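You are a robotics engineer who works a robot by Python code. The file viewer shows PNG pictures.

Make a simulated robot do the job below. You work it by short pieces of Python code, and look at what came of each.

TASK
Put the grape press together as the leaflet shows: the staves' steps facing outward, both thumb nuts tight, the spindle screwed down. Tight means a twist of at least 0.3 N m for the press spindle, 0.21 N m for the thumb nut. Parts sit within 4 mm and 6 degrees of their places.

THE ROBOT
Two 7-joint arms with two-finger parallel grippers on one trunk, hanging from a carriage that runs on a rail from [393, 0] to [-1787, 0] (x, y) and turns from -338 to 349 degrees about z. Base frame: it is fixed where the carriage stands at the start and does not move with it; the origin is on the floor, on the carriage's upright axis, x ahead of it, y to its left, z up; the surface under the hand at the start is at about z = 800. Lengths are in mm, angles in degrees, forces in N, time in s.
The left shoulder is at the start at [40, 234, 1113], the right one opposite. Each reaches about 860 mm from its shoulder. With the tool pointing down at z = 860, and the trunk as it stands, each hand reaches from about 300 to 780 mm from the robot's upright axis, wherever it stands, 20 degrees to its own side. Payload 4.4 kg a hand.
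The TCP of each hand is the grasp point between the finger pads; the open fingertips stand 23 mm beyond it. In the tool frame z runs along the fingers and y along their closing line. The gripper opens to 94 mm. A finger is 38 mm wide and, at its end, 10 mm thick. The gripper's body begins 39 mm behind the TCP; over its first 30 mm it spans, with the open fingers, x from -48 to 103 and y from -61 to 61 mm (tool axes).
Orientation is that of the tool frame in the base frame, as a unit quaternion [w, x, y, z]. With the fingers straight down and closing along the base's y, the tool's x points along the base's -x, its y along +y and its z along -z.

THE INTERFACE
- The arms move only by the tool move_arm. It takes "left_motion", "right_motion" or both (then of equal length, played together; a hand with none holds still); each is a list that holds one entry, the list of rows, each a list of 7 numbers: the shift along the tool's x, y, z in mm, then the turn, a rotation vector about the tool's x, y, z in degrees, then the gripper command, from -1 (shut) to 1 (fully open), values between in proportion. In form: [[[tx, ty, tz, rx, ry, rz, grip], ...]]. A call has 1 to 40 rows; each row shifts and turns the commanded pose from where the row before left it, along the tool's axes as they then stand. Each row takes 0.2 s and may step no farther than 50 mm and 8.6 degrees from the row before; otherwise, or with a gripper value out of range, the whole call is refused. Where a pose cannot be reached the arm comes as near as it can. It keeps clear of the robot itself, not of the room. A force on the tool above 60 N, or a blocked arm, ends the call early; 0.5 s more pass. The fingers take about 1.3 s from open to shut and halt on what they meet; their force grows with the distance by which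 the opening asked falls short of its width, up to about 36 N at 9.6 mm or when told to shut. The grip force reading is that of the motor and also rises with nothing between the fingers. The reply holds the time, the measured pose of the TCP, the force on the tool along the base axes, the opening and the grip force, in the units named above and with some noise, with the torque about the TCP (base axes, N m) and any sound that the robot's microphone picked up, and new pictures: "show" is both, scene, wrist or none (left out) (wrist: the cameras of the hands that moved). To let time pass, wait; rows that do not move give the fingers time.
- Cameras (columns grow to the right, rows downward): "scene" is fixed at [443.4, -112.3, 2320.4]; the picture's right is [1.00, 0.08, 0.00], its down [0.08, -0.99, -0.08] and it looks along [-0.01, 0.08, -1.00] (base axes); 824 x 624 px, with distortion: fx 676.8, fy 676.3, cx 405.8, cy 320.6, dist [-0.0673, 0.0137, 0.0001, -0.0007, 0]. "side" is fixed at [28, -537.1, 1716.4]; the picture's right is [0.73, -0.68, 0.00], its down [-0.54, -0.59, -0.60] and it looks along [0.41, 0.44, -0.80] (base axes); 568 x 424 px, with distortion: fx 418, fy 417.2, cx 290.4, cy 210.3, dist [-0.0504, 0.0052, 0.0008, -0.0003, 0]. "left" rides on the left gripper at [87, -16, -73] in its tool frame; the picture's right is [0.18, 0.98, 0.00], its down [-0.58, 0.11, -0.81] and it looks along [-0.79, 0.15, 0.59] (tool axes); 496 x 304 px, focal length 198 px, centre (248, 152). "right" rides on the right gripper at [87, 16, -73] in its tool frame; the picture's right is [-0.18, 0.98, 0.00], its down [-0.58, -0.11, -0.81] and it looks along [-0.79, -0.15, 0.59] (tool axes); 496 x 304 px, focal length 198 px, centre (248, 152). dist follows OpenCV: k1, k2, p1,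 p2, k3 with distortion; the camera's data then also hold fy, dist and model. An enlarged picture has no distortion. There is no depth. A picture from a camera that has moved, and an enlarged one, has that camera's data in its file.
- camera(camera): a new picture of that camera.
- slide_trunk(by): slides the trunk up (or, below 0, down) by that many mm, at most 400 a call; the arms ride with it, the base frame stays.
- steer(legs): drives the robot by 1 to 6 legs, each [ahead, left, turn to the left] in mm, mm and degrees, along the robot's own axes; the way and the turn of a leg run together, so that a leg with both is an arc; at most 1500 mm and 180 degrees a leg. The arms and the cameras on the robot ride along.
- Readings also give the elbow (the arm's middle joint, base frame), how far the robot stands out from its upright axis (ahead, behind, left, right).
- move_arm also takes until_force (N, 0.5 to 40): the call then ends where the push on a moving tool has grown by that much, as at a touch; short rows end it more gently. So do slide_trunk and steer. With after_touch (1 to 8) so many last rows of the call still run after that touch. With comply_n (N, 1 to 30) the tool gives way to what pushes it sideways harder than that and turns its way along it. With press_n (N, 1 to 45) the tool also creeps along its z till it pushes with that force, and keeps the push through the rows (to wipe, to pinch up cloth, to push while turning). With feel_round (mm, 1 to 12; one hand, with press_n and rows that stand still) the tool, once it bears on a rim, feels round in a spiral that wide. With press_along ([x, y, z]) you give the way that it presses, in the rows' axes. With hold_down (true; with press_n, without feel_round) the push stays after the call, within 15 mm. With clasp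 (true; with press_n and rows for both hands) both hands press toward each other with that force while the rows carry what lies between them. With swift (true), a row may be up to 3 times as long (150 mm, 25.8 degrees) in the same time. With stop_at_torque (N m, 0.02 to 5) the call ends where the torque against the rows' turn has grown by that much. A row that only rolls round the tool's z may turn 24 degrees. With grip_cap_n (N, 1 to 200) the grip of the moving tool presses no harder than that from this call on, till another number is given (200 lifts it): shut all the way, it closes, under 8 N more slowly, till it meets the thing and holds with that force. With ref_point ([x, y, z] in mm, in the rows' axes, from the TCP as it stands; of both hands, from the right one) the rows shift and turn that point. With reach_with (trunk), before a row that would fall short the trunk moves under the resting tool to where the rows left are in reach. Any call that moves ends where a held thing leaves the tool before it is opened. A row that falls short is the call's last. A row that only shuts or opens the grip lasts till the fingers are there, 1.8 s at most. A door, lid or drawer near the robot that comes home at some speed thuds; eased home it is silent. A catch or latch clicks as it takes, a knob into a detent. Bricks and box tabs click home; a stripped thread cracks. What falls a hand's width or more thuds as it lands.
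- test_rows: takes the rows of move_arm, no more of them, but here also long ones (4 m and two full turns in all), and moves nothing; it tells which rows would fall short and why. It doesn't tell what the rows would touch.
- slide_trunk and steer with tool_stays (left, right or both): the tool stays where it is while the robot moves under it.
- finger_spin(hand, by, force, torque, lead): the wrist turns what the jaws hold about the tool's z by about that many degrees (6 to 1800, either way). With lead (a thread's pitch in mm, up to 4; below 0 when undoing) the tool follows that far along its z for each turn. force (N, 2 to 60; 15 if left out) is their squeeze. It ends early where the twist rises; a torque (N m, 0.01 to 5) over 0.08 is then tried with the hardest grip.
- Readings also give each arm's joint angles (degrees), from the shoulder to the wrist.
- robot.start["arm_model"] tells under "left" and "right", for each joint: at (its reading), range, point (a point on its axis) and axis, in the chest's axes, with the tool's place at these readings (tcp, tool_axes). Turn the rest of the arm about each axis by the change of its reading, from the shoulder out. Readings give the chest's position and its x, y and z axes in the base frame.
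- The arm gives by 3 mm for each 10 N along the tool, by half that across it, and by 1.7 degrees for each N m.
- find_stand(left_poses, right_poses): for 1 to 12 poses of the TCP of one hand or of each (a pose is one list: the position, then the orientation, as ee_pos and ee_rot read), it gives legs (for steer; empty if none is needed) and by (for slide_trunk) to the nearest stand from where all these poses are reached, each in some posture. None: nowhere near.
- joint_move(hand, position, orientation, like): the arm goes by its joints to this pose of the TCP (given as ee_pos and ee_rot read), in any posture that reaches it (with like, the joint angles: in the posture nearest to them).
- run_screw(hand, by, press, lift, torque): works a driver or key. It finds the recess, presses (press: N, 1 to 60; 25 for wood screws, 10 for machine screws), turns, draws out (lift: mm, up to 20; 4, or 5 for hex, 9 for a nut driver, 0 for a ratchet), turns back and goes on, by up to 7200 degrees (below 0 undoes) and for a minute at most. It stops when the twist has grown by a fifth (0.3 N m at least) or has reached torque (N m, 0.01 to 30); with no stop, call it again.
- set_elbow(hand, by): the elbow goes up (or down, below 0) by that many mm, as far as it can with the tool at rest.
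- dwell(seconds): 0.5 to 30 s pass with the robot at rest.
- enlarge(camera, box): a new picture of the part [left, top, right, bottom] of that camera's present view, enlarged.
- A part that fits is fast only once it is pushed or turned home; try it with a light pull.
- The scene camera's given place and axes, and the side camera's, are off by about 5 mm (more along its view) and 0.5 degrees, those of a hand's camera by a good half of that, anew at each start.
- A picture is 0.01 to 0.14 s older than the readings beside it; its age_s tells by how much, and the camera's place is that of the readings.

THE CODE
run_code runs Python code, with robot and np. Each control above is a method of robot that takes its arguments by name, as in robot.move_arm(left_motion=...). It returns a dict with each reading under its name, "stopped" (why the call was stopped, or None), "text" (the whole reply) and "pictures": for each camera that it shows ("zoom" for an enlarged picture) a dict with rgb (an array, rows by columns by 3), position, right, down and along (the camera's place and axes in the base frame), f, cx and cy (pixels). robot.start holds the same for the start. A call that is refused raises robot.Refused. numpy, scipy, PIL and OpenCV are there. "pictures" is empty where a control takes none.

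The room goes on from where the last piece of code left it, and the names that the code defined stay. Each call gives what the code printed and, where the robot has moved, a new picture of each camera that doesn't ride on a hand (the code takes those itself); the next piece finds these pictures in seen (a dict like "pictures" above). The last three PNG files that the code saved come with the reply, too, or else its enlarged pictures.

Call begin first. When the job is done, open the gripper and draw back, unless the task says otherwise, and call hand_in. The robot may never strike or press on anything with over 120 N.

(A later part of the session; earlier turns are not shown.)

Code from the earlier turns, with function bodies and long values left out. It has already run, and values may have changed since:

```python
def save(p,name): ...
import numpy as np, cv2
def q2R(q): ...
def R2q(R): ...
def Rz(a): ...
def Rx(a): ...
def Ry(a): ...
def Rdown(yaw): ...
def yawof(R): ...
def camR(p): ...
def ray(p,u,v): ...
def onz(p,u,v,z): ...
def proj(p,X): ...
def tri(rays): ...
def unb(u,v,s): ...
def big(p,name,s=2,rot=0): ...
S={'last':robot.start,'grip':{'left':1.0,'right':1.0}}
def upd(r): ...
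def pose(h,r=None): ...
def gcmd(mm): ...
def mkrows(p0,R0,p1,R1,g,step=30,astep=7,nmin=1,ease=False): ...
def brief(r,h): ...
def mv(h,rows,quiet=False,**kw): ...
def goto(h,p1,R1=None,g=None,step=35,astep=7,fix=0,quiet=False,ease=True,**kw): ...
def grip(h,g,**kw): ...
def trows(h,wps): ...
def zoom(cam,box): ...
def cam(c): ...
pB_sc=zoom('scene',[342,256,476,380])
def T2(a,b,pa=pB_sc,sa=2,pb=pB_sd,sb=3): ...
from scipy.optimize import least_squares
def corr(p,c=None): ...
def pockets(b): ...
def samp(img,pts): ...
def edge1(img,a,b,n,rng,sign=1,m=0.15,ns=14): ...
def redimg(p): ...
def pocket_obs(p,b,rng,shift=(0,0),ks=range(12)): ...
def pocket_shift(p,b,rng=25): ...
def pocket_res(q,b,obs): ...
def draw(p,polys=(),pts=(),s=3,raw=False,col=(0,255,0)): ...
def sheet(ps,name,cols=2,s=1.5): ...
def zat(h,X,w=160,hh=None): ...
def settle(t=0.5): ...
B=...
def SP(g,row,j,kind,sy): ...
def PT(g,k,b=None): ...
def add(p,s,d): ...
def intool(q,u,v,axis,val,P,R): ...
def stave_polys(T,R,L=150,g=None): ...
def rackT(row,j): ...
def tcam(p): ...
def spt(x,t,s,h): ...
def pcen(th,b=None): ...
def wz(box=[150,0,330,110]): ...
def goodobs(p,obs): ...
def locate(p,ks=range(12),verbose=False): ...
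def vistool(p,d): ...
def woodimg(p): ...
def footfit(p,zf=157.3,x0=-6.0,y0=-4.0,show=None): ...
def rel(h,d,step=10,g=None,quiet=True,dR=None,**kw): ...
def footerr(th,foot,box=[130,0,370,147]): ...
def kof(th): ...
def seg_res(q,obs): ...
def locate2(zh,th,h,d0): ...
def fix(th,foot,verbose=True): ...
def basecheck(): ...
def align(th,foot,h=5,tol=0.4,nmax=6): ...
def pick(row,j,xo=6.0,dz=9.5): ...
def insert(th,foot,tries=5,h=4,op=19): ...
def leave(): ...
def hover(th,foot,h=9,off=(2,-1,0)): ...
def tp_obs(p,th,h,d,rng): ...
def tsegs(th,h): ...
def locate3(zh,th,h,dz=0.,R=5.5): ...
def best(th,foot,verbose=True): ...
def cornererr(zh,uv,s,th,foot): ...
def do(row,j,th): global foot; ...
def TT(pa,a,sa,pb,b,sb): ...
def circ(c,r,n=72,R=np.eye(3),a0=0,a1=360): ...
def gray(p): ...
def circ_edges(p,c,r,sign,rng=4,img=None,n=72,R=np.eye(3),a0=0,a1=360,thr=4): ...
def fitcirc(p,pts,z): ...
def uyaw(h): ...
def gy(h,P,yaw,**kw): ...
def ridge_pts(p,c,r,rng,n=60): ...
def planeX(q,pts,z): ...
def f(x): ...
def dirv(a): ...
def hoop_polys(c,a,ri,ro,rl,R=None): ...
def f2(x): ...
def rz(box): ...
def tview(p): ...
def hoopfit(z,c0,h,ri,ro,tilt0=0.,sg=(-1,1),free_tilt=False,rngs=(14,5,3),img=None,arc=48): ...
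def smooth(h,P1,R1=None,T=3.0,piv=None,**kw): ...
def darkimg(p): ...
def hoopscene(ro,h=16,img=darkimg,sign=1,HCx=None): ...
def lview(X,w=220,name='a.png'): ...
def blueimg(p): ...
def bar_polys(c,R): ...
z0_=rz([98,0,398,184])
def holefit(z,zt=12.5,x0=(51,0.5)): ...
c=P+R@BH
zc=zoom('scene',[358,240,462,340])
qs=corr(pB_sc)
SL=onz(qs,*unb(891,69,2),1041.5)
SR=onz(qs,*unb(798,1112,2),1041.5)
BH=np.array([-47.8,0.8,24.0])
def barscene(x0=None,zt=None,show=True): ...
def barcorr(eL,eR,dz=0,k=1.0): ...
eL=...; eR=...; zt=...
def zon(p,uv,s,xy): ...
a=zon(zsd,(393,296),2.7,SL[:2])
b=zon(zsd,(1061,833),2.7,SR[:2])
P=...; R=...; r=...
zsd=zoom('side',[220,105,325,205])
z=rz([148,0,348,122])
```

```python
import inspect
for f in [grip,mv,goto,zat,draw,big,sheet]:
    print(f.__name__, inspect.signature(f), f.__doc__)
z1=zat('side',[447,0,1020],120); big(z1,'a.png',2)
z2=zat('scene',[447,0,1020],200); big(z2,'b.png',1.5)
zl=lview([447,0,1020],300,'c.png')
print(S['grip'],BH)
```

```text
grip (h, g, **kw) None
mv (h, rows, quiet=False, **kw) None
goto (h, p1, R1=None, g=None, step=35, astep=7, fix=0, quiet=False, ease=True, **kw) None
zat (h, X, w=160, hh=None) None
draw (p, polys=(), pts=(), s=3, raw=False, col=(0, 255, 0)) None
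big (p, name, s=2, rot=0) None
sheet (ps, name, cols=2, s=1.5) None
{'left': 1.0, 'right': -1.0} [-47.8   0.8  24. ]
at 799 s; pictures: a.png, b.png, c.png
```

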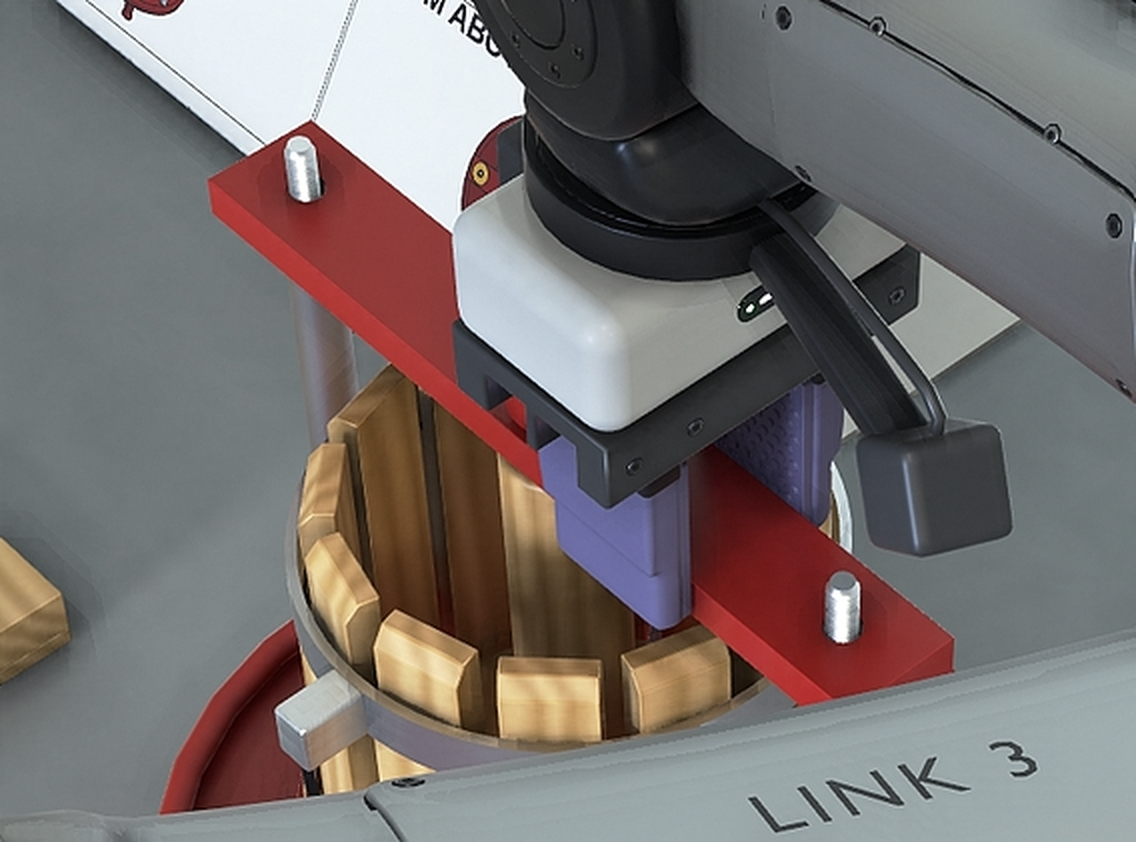

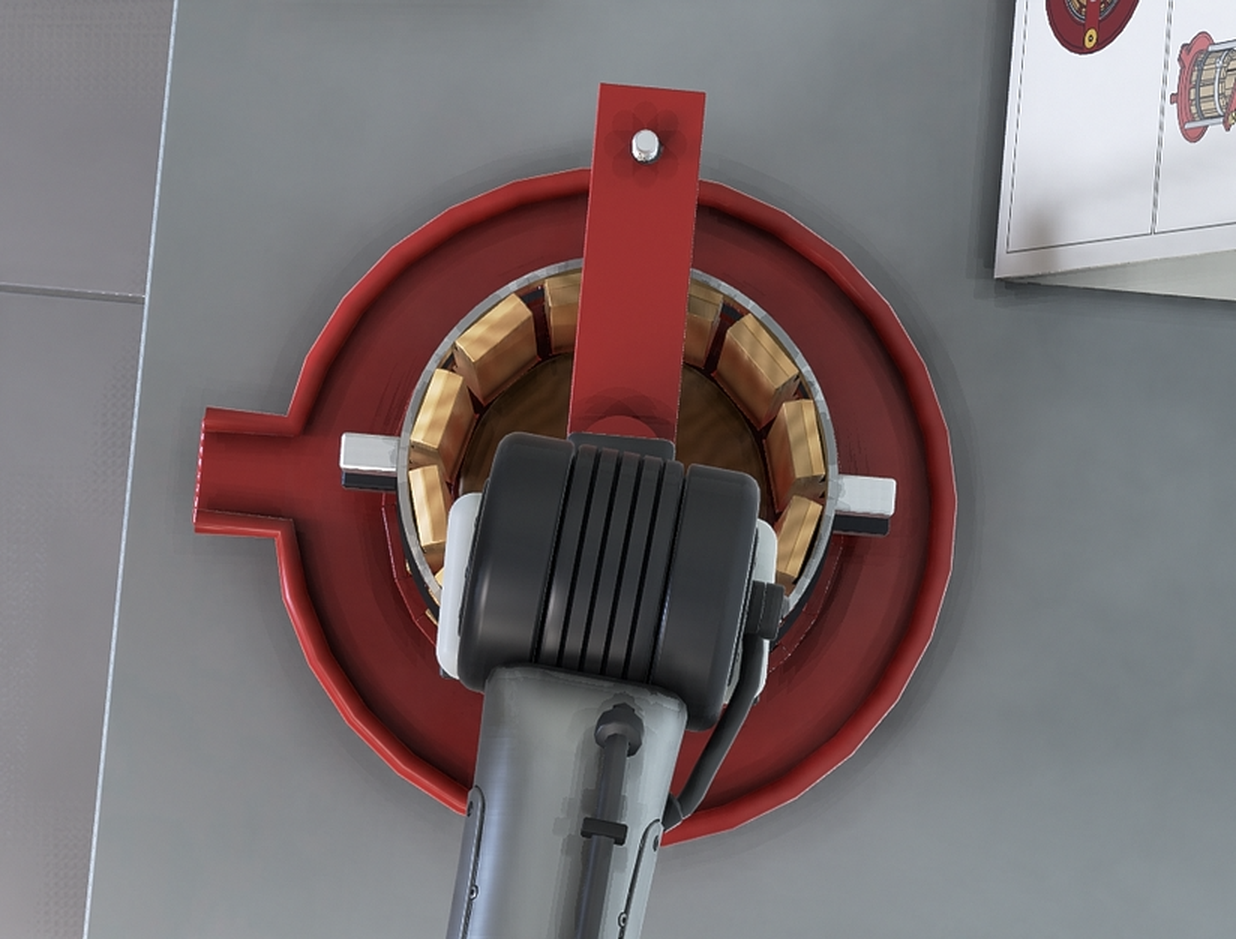

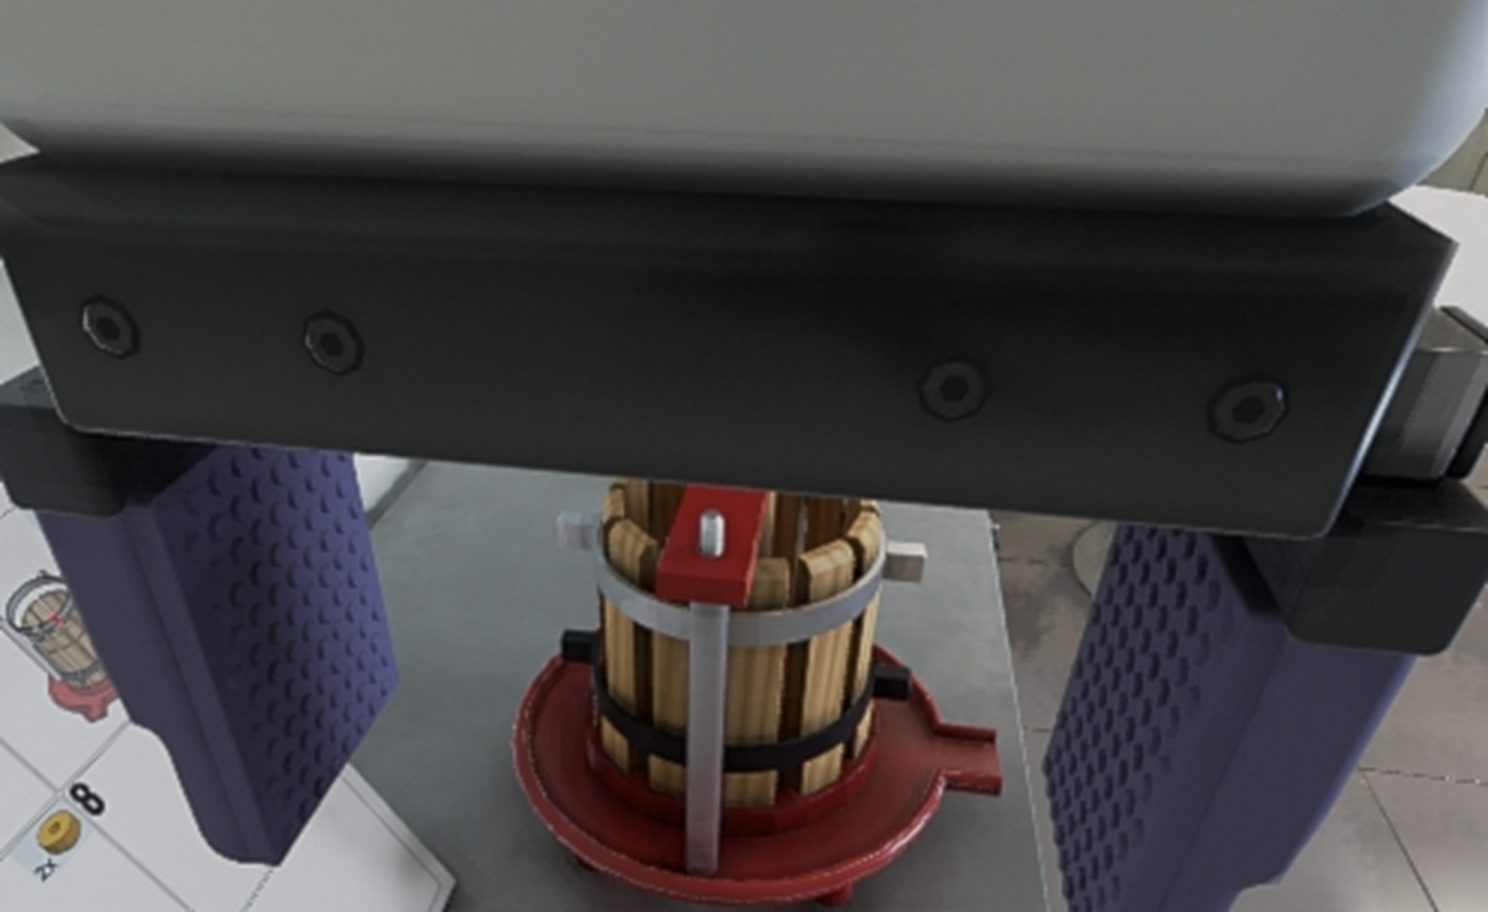

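```python
for i in range(3):
    r=rel('right',[0,0,-1.0],step=0.5)
    r=settle(0.6); print(r['right_ee_pos'],r['right_mean force'],r['right_wrist_torque'])
    if r['right_mean force'][2]>-0.5: break
```

```text
[447.5, -47.3, 1040.5] [0.37, -0.95, -3.58] [-0.55, -0.01, 0.01]
[447.7, -47.5, 1040.4] [-0.05, 0.62, 0.24] [-0.43, 0.04, 0.03]
at 801 s; pictures: scene, side
```

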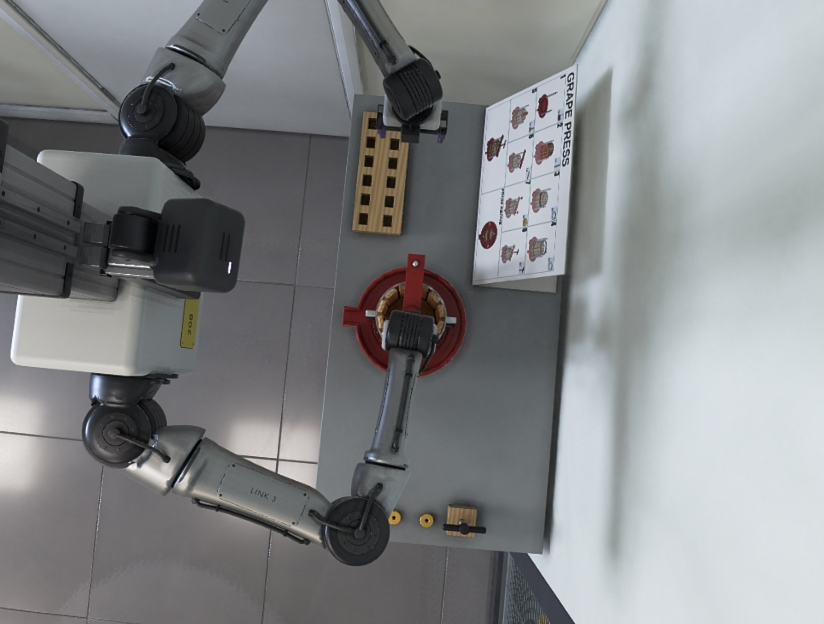

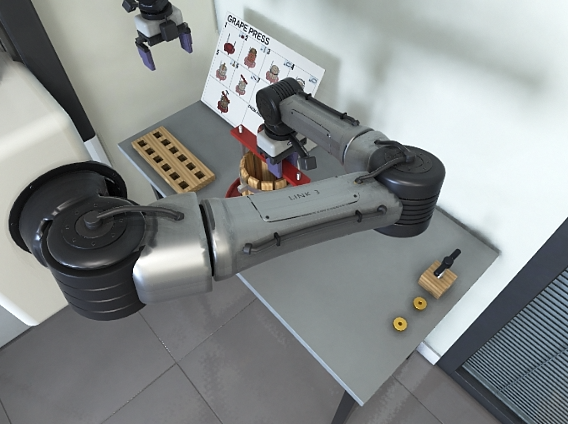

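```python
r=grip('right',gcmd(52)); brief(r,'right')
r=rel('right',[0,0,70],step=15,quiet=False,until_force=5)
r=goto('right',[450,-260,1130],90)
r=goto('left',[447,260,1030],Rdown(-90)@Ry(-45))
zl=lview([447,50,1020],260,'c.png')
z1=zat('side',[447,0,1020],120); big(z1,'a.png',2)
z2=zat('scene',[447,0,1020],200); big(z2,'b.png',1.5)
```

```text
t=803.0 right p=[ 447.5  -48.4 1039.6] yaw=90.0 tilt=0.1 F=[-0.5, 0.5, 0.5] T=[-0.01, 0.0, 0.02] op=51.6 gf=0.0
t=803.0 right p=[ 447.5  -48.4 1039.6] yaw=90.0 tilt=0.1 F=[-0.5, 0.5, 0.5] T=[-0.01, 0.0, 0.02] op=51.6 gf=0.0
t=806.2 right p=[ 448.   -48.2 1108.4] yaw=90.0 tilt=0.1 F=[0.0, 0.2, -0.1] T=[0.01, 0.01, -0.01] op=51.6 gf=0.1
t=808.4 right p=[ 450.3 -260.  1130. ] yaw=90.2 tilt=0.3 F=[0.1, -0.6, -0.9] T=[-0.01, -0.02, -0.01] op=51.6 gf=0.1
t=810.7 left p=[ 447.6  259.5 1029.2] yaw=-90.2 tilt=44.9 F=[0.0, -0.8, 0.6] T=[-0.01, 0.03, -0.01] op=94.0 gf=0.1
at 811 s; pictures: scene, side, c.png, a.png, b.png
```

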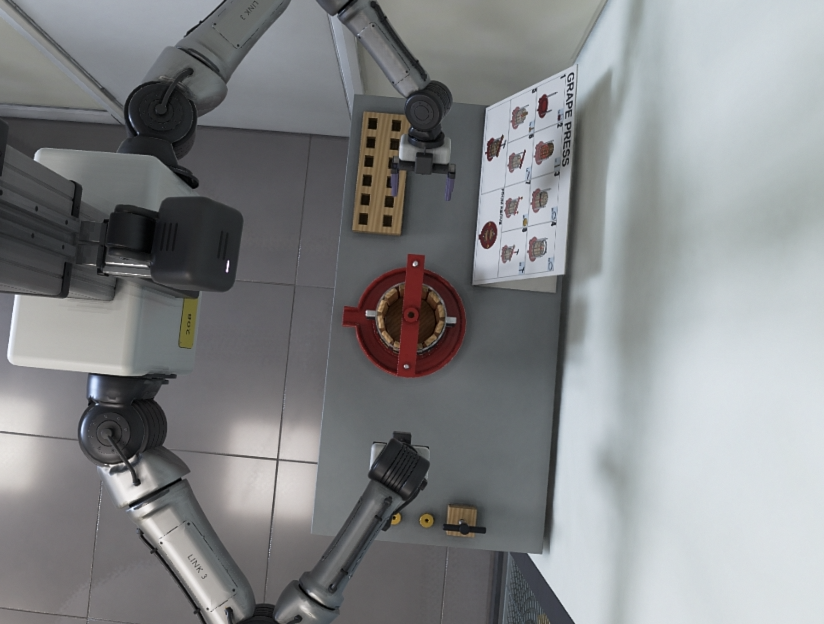

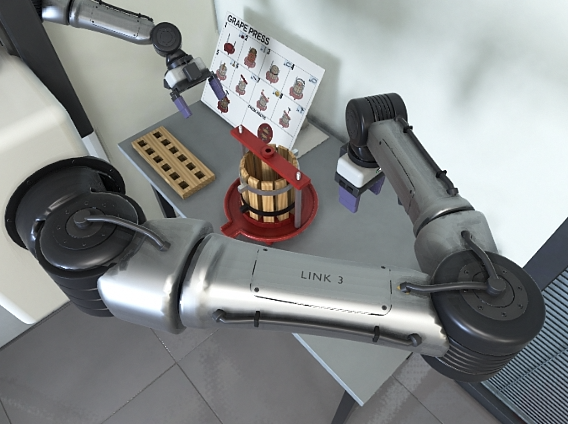

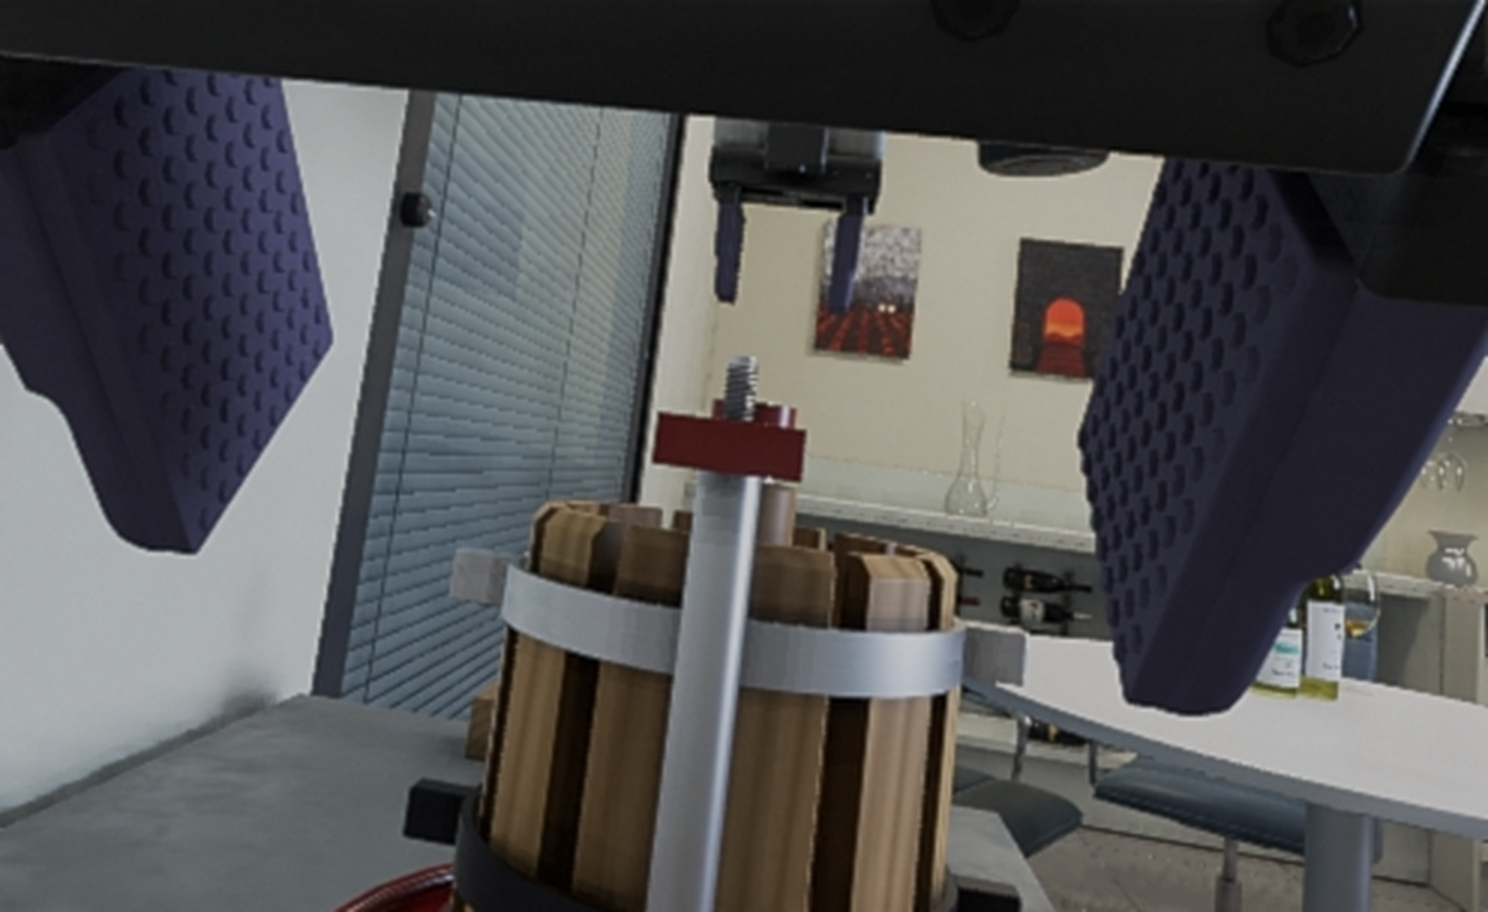

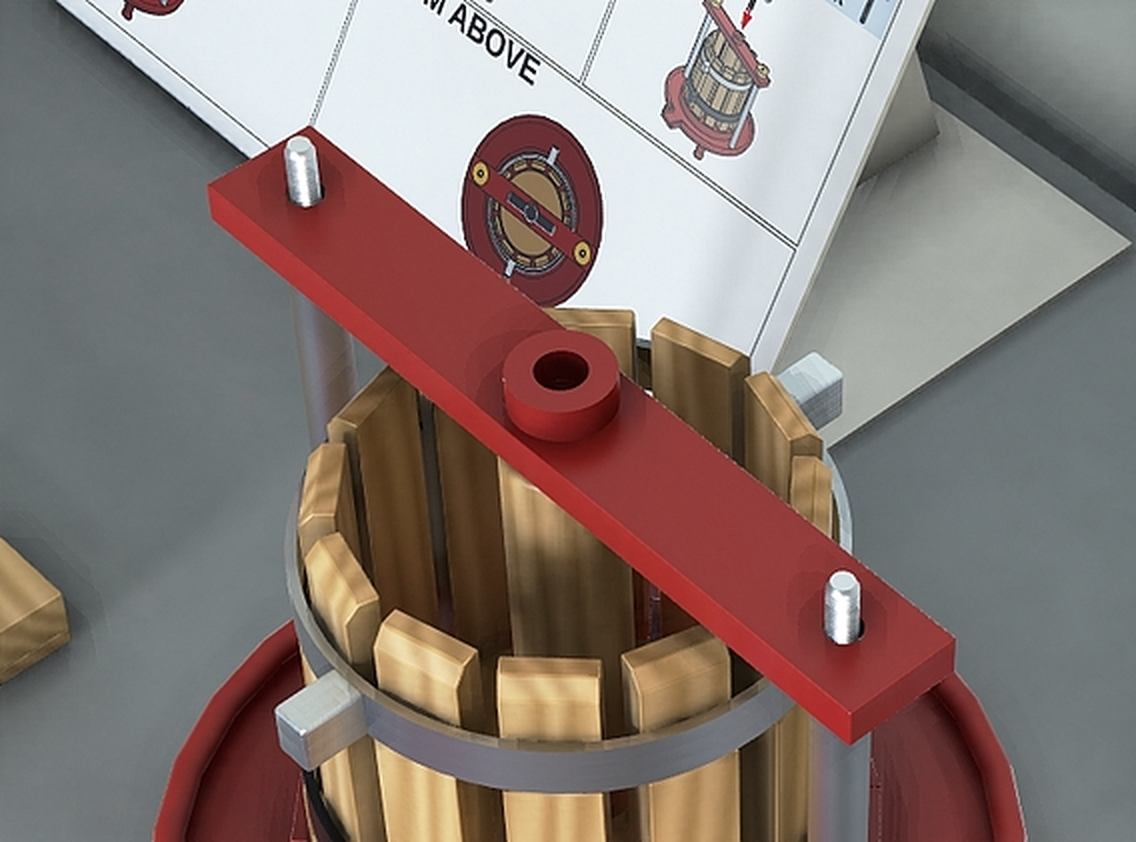

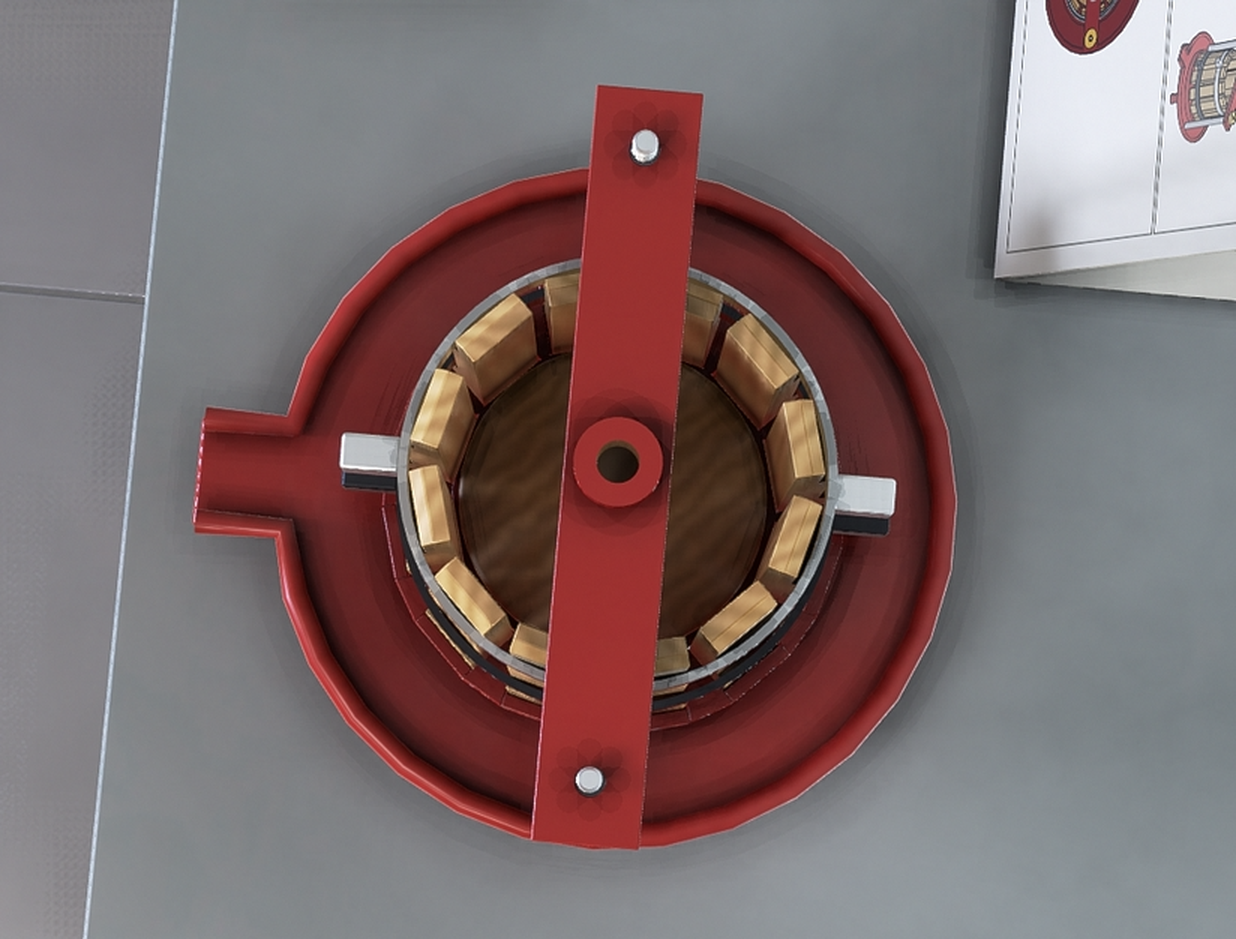

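```python
for a,b in [((208,185),(597,86)),((311,123),(703,94)),((850,712),(532,838)),((955,638),(638,849)),((561,371),(618,461)),((299,145),(646,141)),((844,581),(590,779))]:
    print(TT(z1,a,2,z2,b,1.5))
za=zoom('side',[205,75,305,150]); big(za,'a.png',2.2)
zb=zoom('scene',[470,175,570,285]); big(zb,'b.png',1.6,rot=90)
zc=zat('left',[700,150,950],330); 
zd=zat('scene',[520,-430,830],130); big(zd,'c.png',1.5)
```

```text
(array([ 430.16,  120.06, 1026.42]), 0.2)
(array([ 463.85,  120.4 , 1026.73]), 0.2)
(array([ 430.78, -118.24, 1026.16]), 0.1)
(array([ 463.92, -118.6 , 1026.34]), 0.1)
(array([ 447.14,    1.03, 1036.06]), 0.1)
(array([ 447.02,  101.4 , 1041.83]), 0.0)
(array([ 447.16,  -98.5 , 1042.09]), 0.1)
at 811 s; pictures: a.png, b.png, c.png
```

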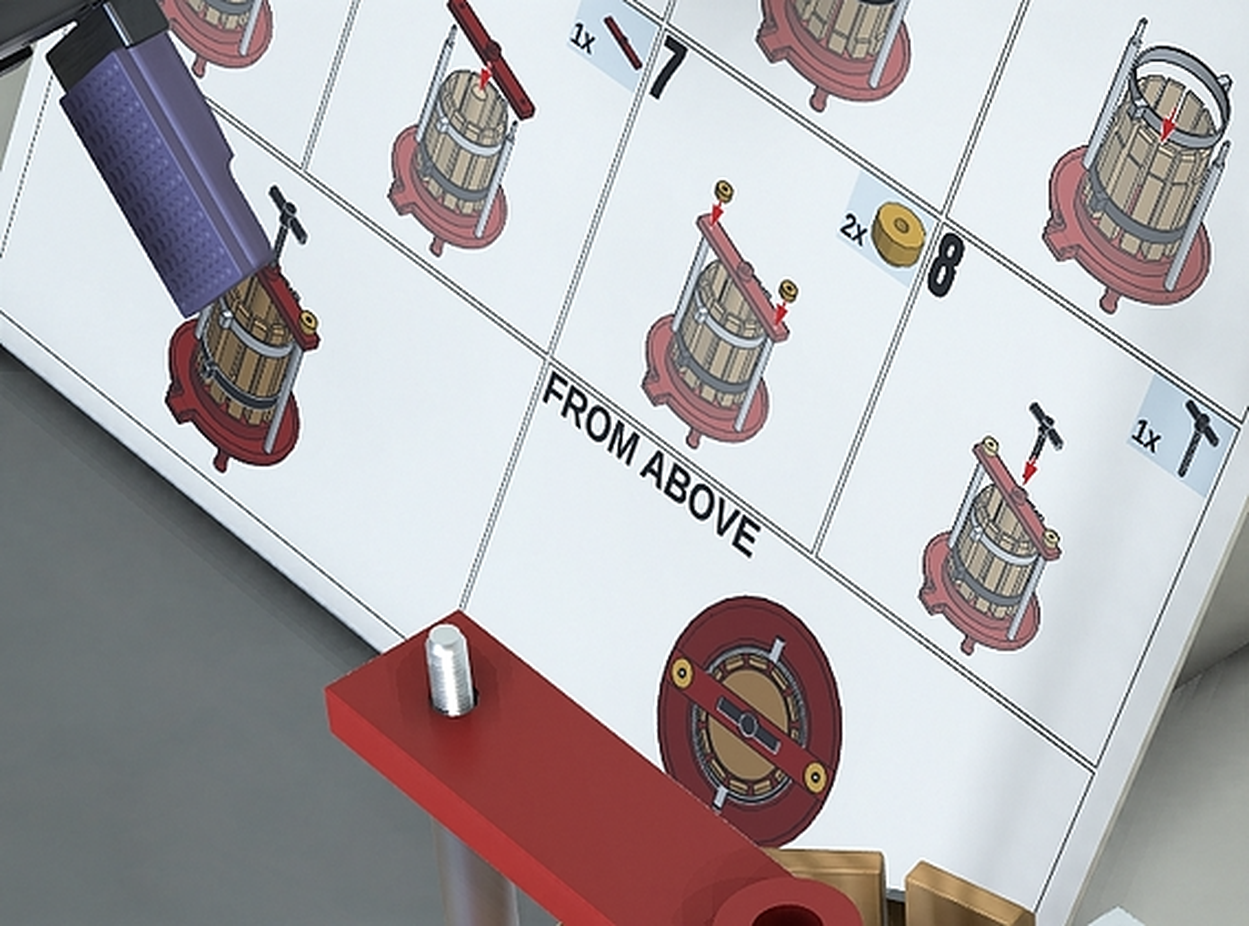

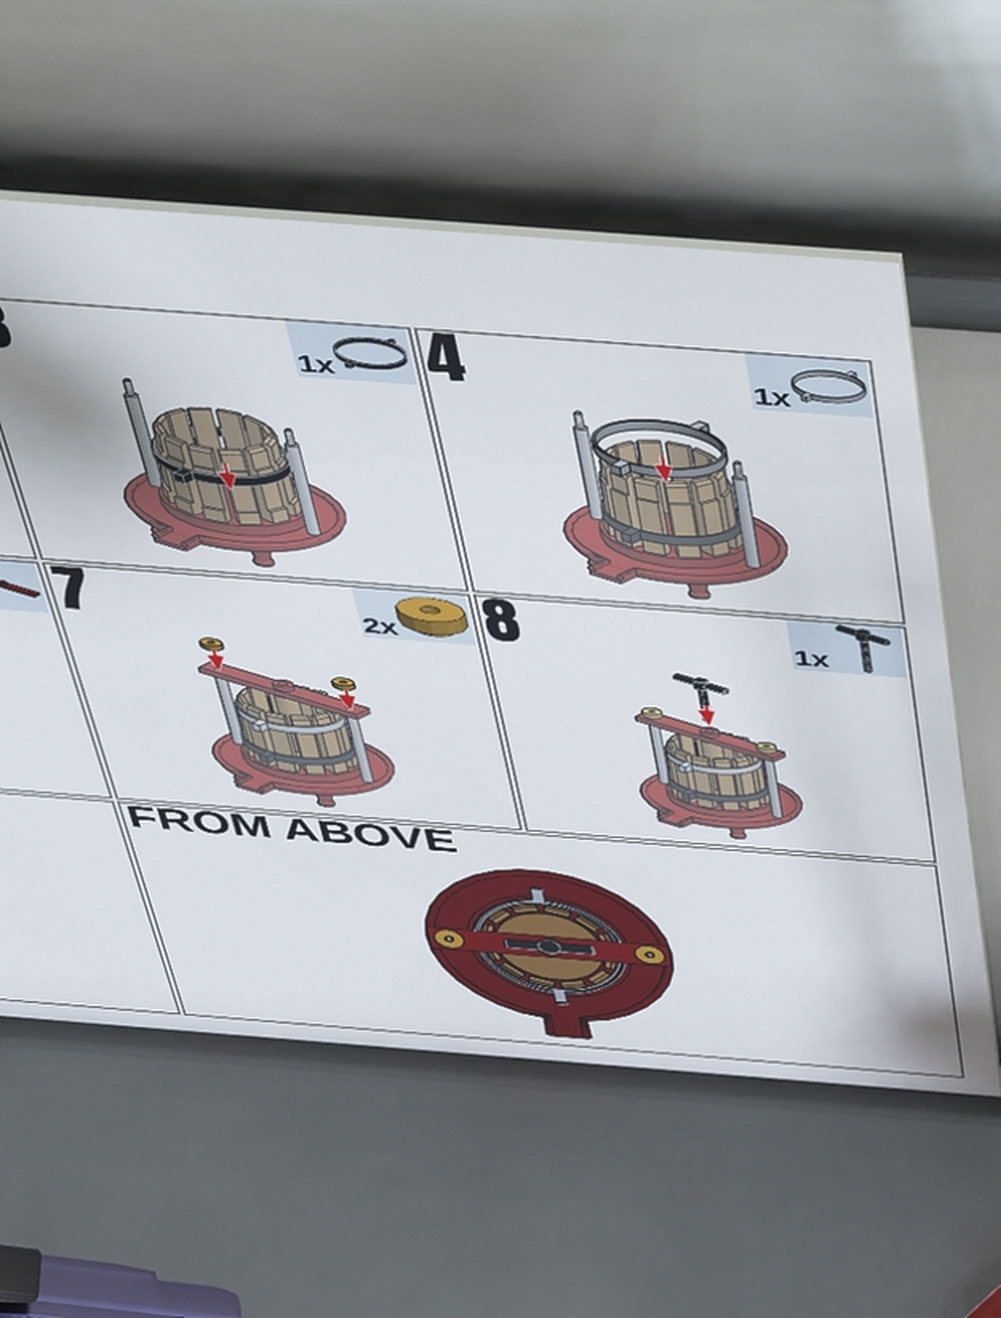

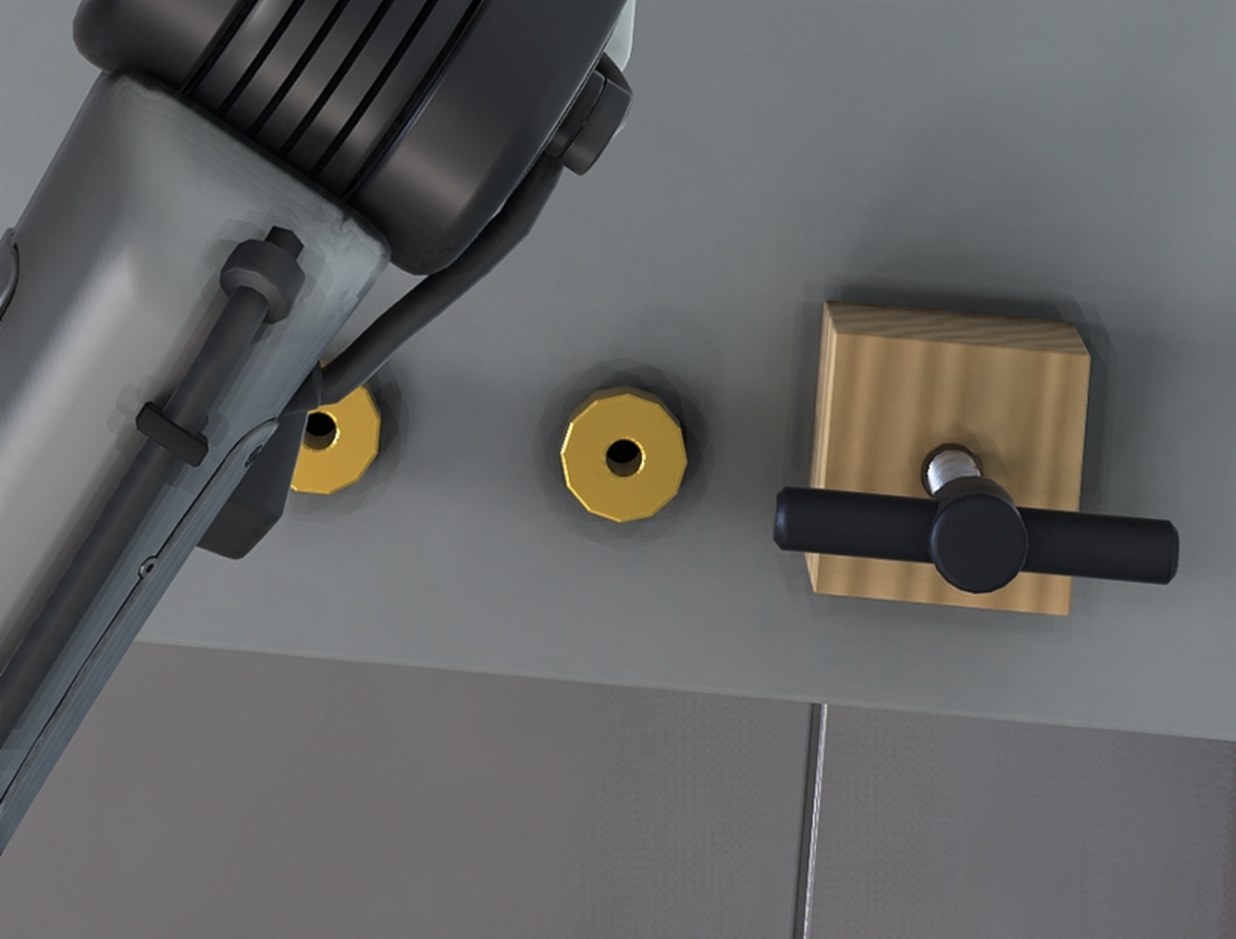

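```python
r=gy('right',[449,-431,1000],0)
zs=zat('scene',[520,-430,830],130)
r=gy('right',[449,-431,880],0)
settle(0.5)
zr=rz([98,0,398,184]); big(zr,'a.png',3)
zd=zat('side',[520,-430,850],110); big(zd,'b.png',2)
print(pose('right'))
```

```text
t=814.2 right p=[ 450.1 -431.6  998.9] yaw=-0.1 tilt=0.2 F=[0.5, 0.6, -0.2] T=[0.04, 0.02, 0.01] op=51.6 gf=0.1
t=815.7 right p=[ 448.  -430.1  880.6] yaw=0.0 tilt=0.3 F=[-0.4, 0.1, -0.7] T=[0.0, 0.02, 0.01] op=51.6 gf=0.1
(array([ 448. , -430.3,  880.9]), array([[-1.,  0.,  0.],
       [-0.,  1., -0.],
       [-0., -0., -1.]]))
at 816 s; pictures: scene, side, a.png, b.png
```

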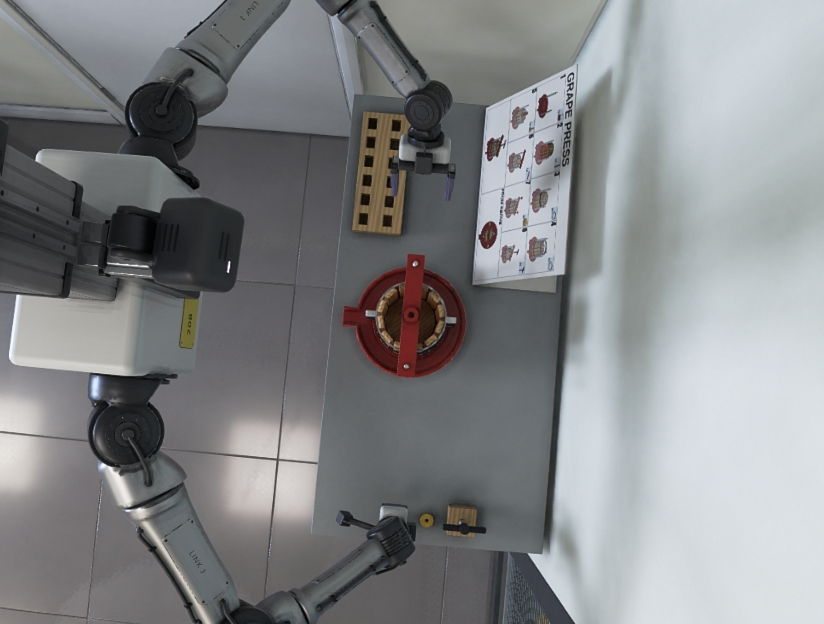

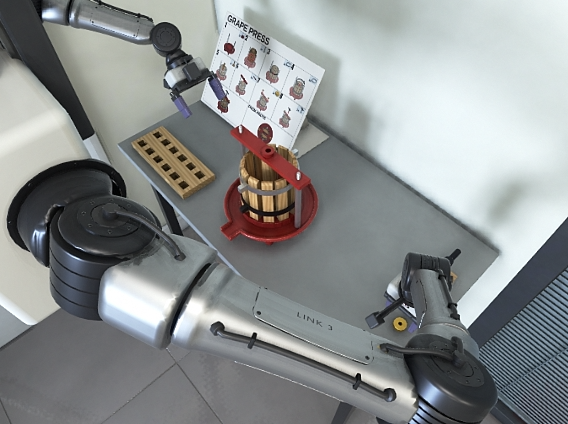

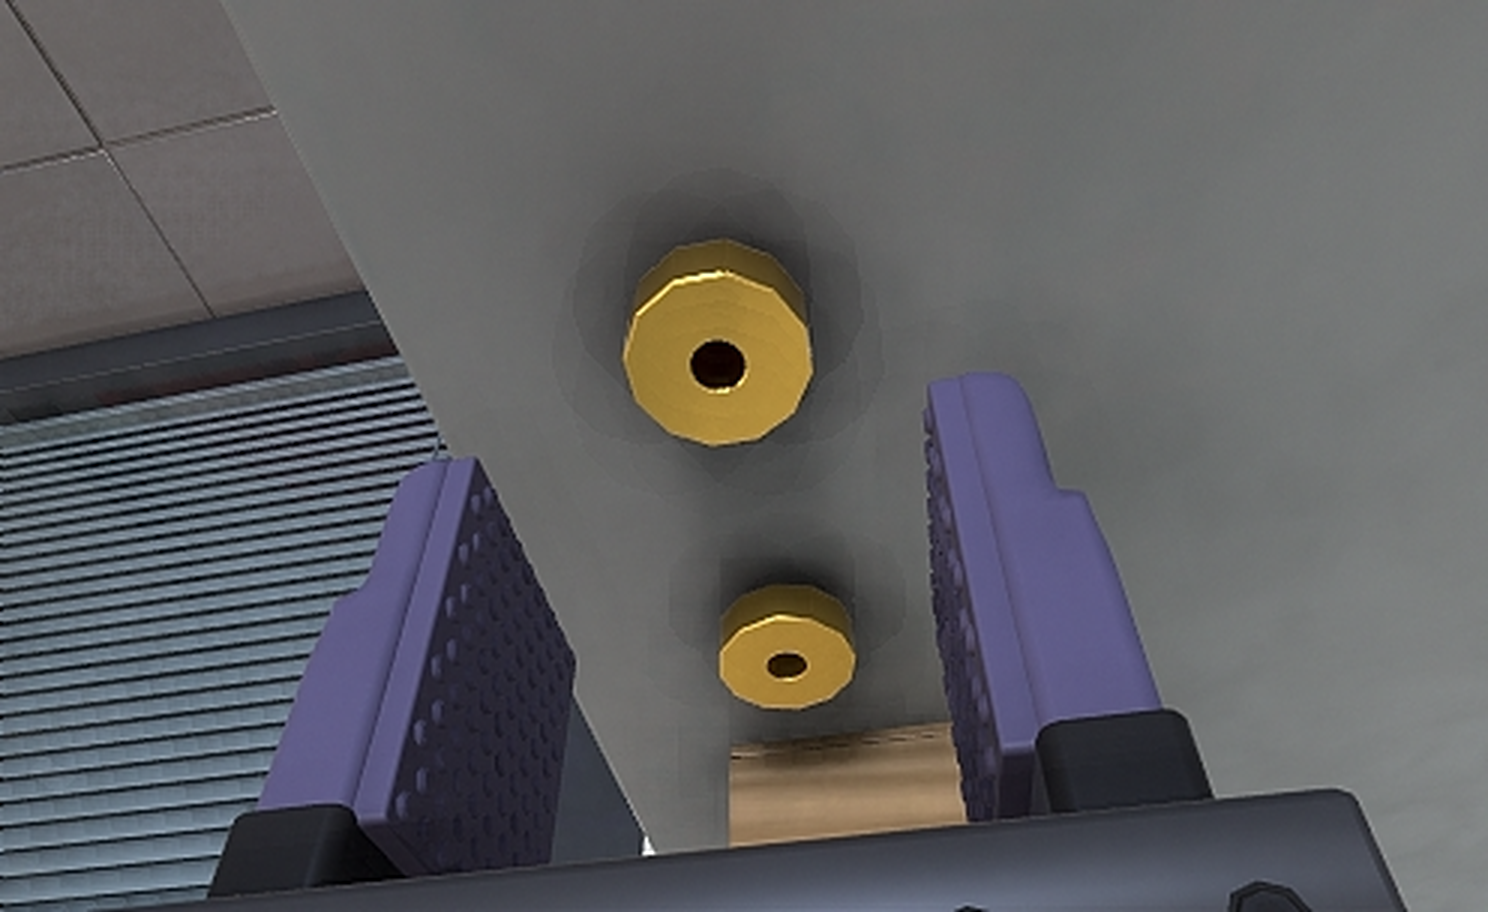

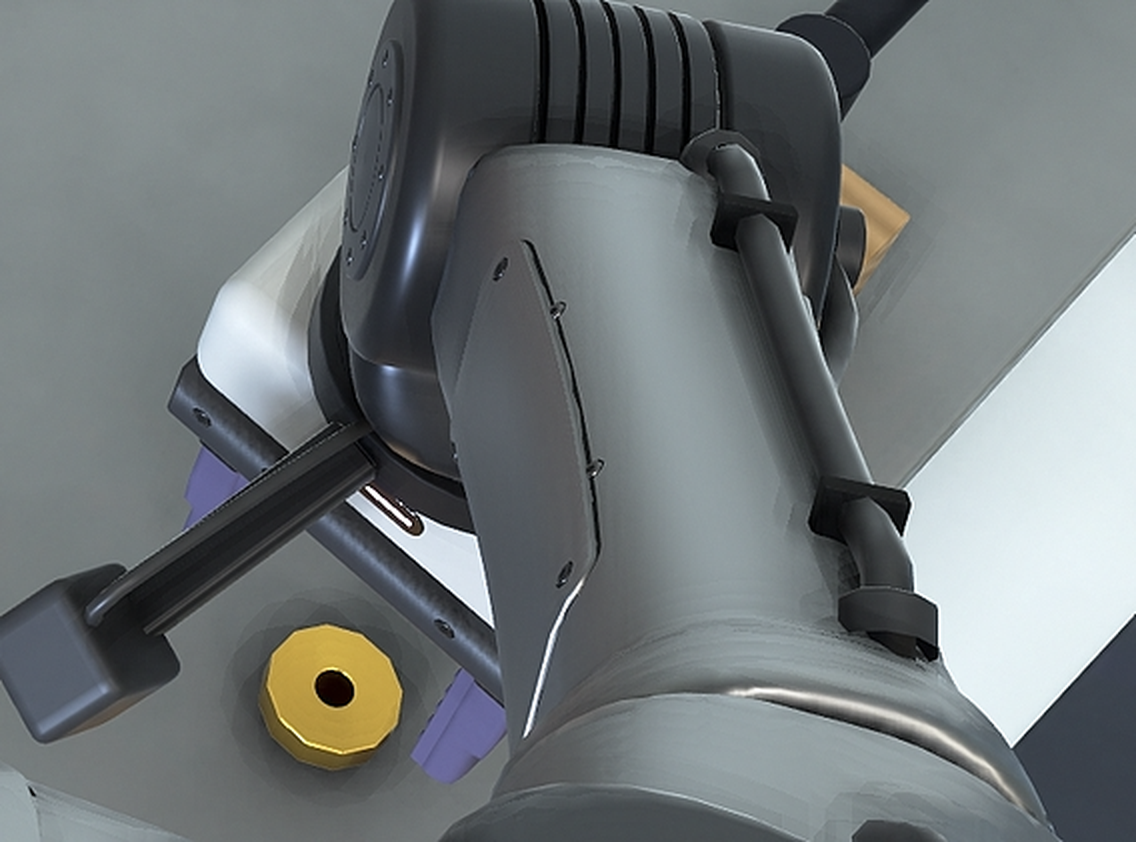

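```python
top=[(725,272),(682,280),(640,309),(623,355),(637,402),(672,435),(718,447),(762,438),(797,408),(812,363),(803,319),(770,286)]
q=corr(zr)
for z in (812.4,814.4,816.4):
    X=np.array([onz(q,*unb(u,v,3),z) for u,v in top]); c=X.mean(0)
    print(z,c,np.hypot(*(X-c)[:,:2].T).mean(), np.round(np.degrees(np.arctan2((X-c)[:,1],(X-c)[:,0]))%30,0))
bot=[(725,239),(680,248),(641,277),(769,253),(800,285)]
Xb=np.array([onz(q,*unb(u,v,3),800.4) for u,v in bot]); print(Xb)
for i,j in [(0,0),(1,1),(2,2),(11,3),(10,4)]:
    print(zon(zr,top[i],3,Xb[j,:2]))
print(TT(zr,(718,366),3,zd,(335,688),2))
print('nut2',onz(q,*unb(787,665,3),814.4))
```

```text
812.4 [ 451.73 -431.53  812.4 ] 15.36909843918302 [15. 11. 12. 14. 16. 17. 17. 15. 16. 19. 19. 18.]
814.4 [ 450.51 -431.24  814.4 ] 15.156912873598577 [15. 11. 12. 14. 16. 17. 17. 15. 16. 19. 19. 18.]
816.4 [ 449.29 -430.95  816.4 ] 14.944727308014144 [15. 11. 12. 14. 16. 17. 17. 15. 16. 19. 19. 18.]
[[ 438.25 -428.07  800.4 ]
 [ 438.29 -435.37  800.4 ]
 [ 441.65 -442.71  800.4 ]
 [ 441.71 -421.63  800.4 ]
 [ 447.8  -417.53  800.4 ]]
[ 438.27 -427.95  810.45]
[ 438.5  -434.72  809.98]
[ 441.82 -442.3   809.9 ]
[ 441.71 -421.63  810.41]
[ 447.81 -417.4   810.63]
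(array([ 447.69, -431.13,  819.08]), 0.4)
nut2 [ 524.12 -431.86  814.4 ]
at 816 s; pictures: none, as the robot has not moved
```

```python
r=goto('right',[452,-431,838],0)
r=rel('right',[0,0,-20],step=2,until_force=2.0,quiet=False)
r=settle(0.6); brief(r,'right'); print(r['right_mean force'])
zr=rz([148,20,348,142]); big(zr,'a.png',3)
```

```text
t=817.6 right p=[ 451.1 -432.3  837.5] yaw=0.0 tilt=0.2 F=[-0.6, 0.2, -0.7] T=[0.01, 0.02, -0.02] op=51.6 gf=0.0
t=819.9 right p=[ 452.7 -430.9  823.3] yaw=-0.1 tilt=0.2 F=[-0.4, 0.4, 0.3] T=[0.02, 0.0, -0.03] op=51.6 gf=0.0 STOP:stopped in row 9 (right hand): the force on the tool changed by as much as was asked; the commanded pose now lies on the row's line, as far along as the tool got
t=820.5 right p=[ 450.8 -431.7  823.1] yaw=-0.1 tilt=0.2 F=[-0.2, 0.0, 0.5] T=[-0.07, 0.01, -0.05] op=51.7 gf=0.1
[-0.14, 0.13, 0.14]
at 820 s; pictures: scene, side, a.png
```

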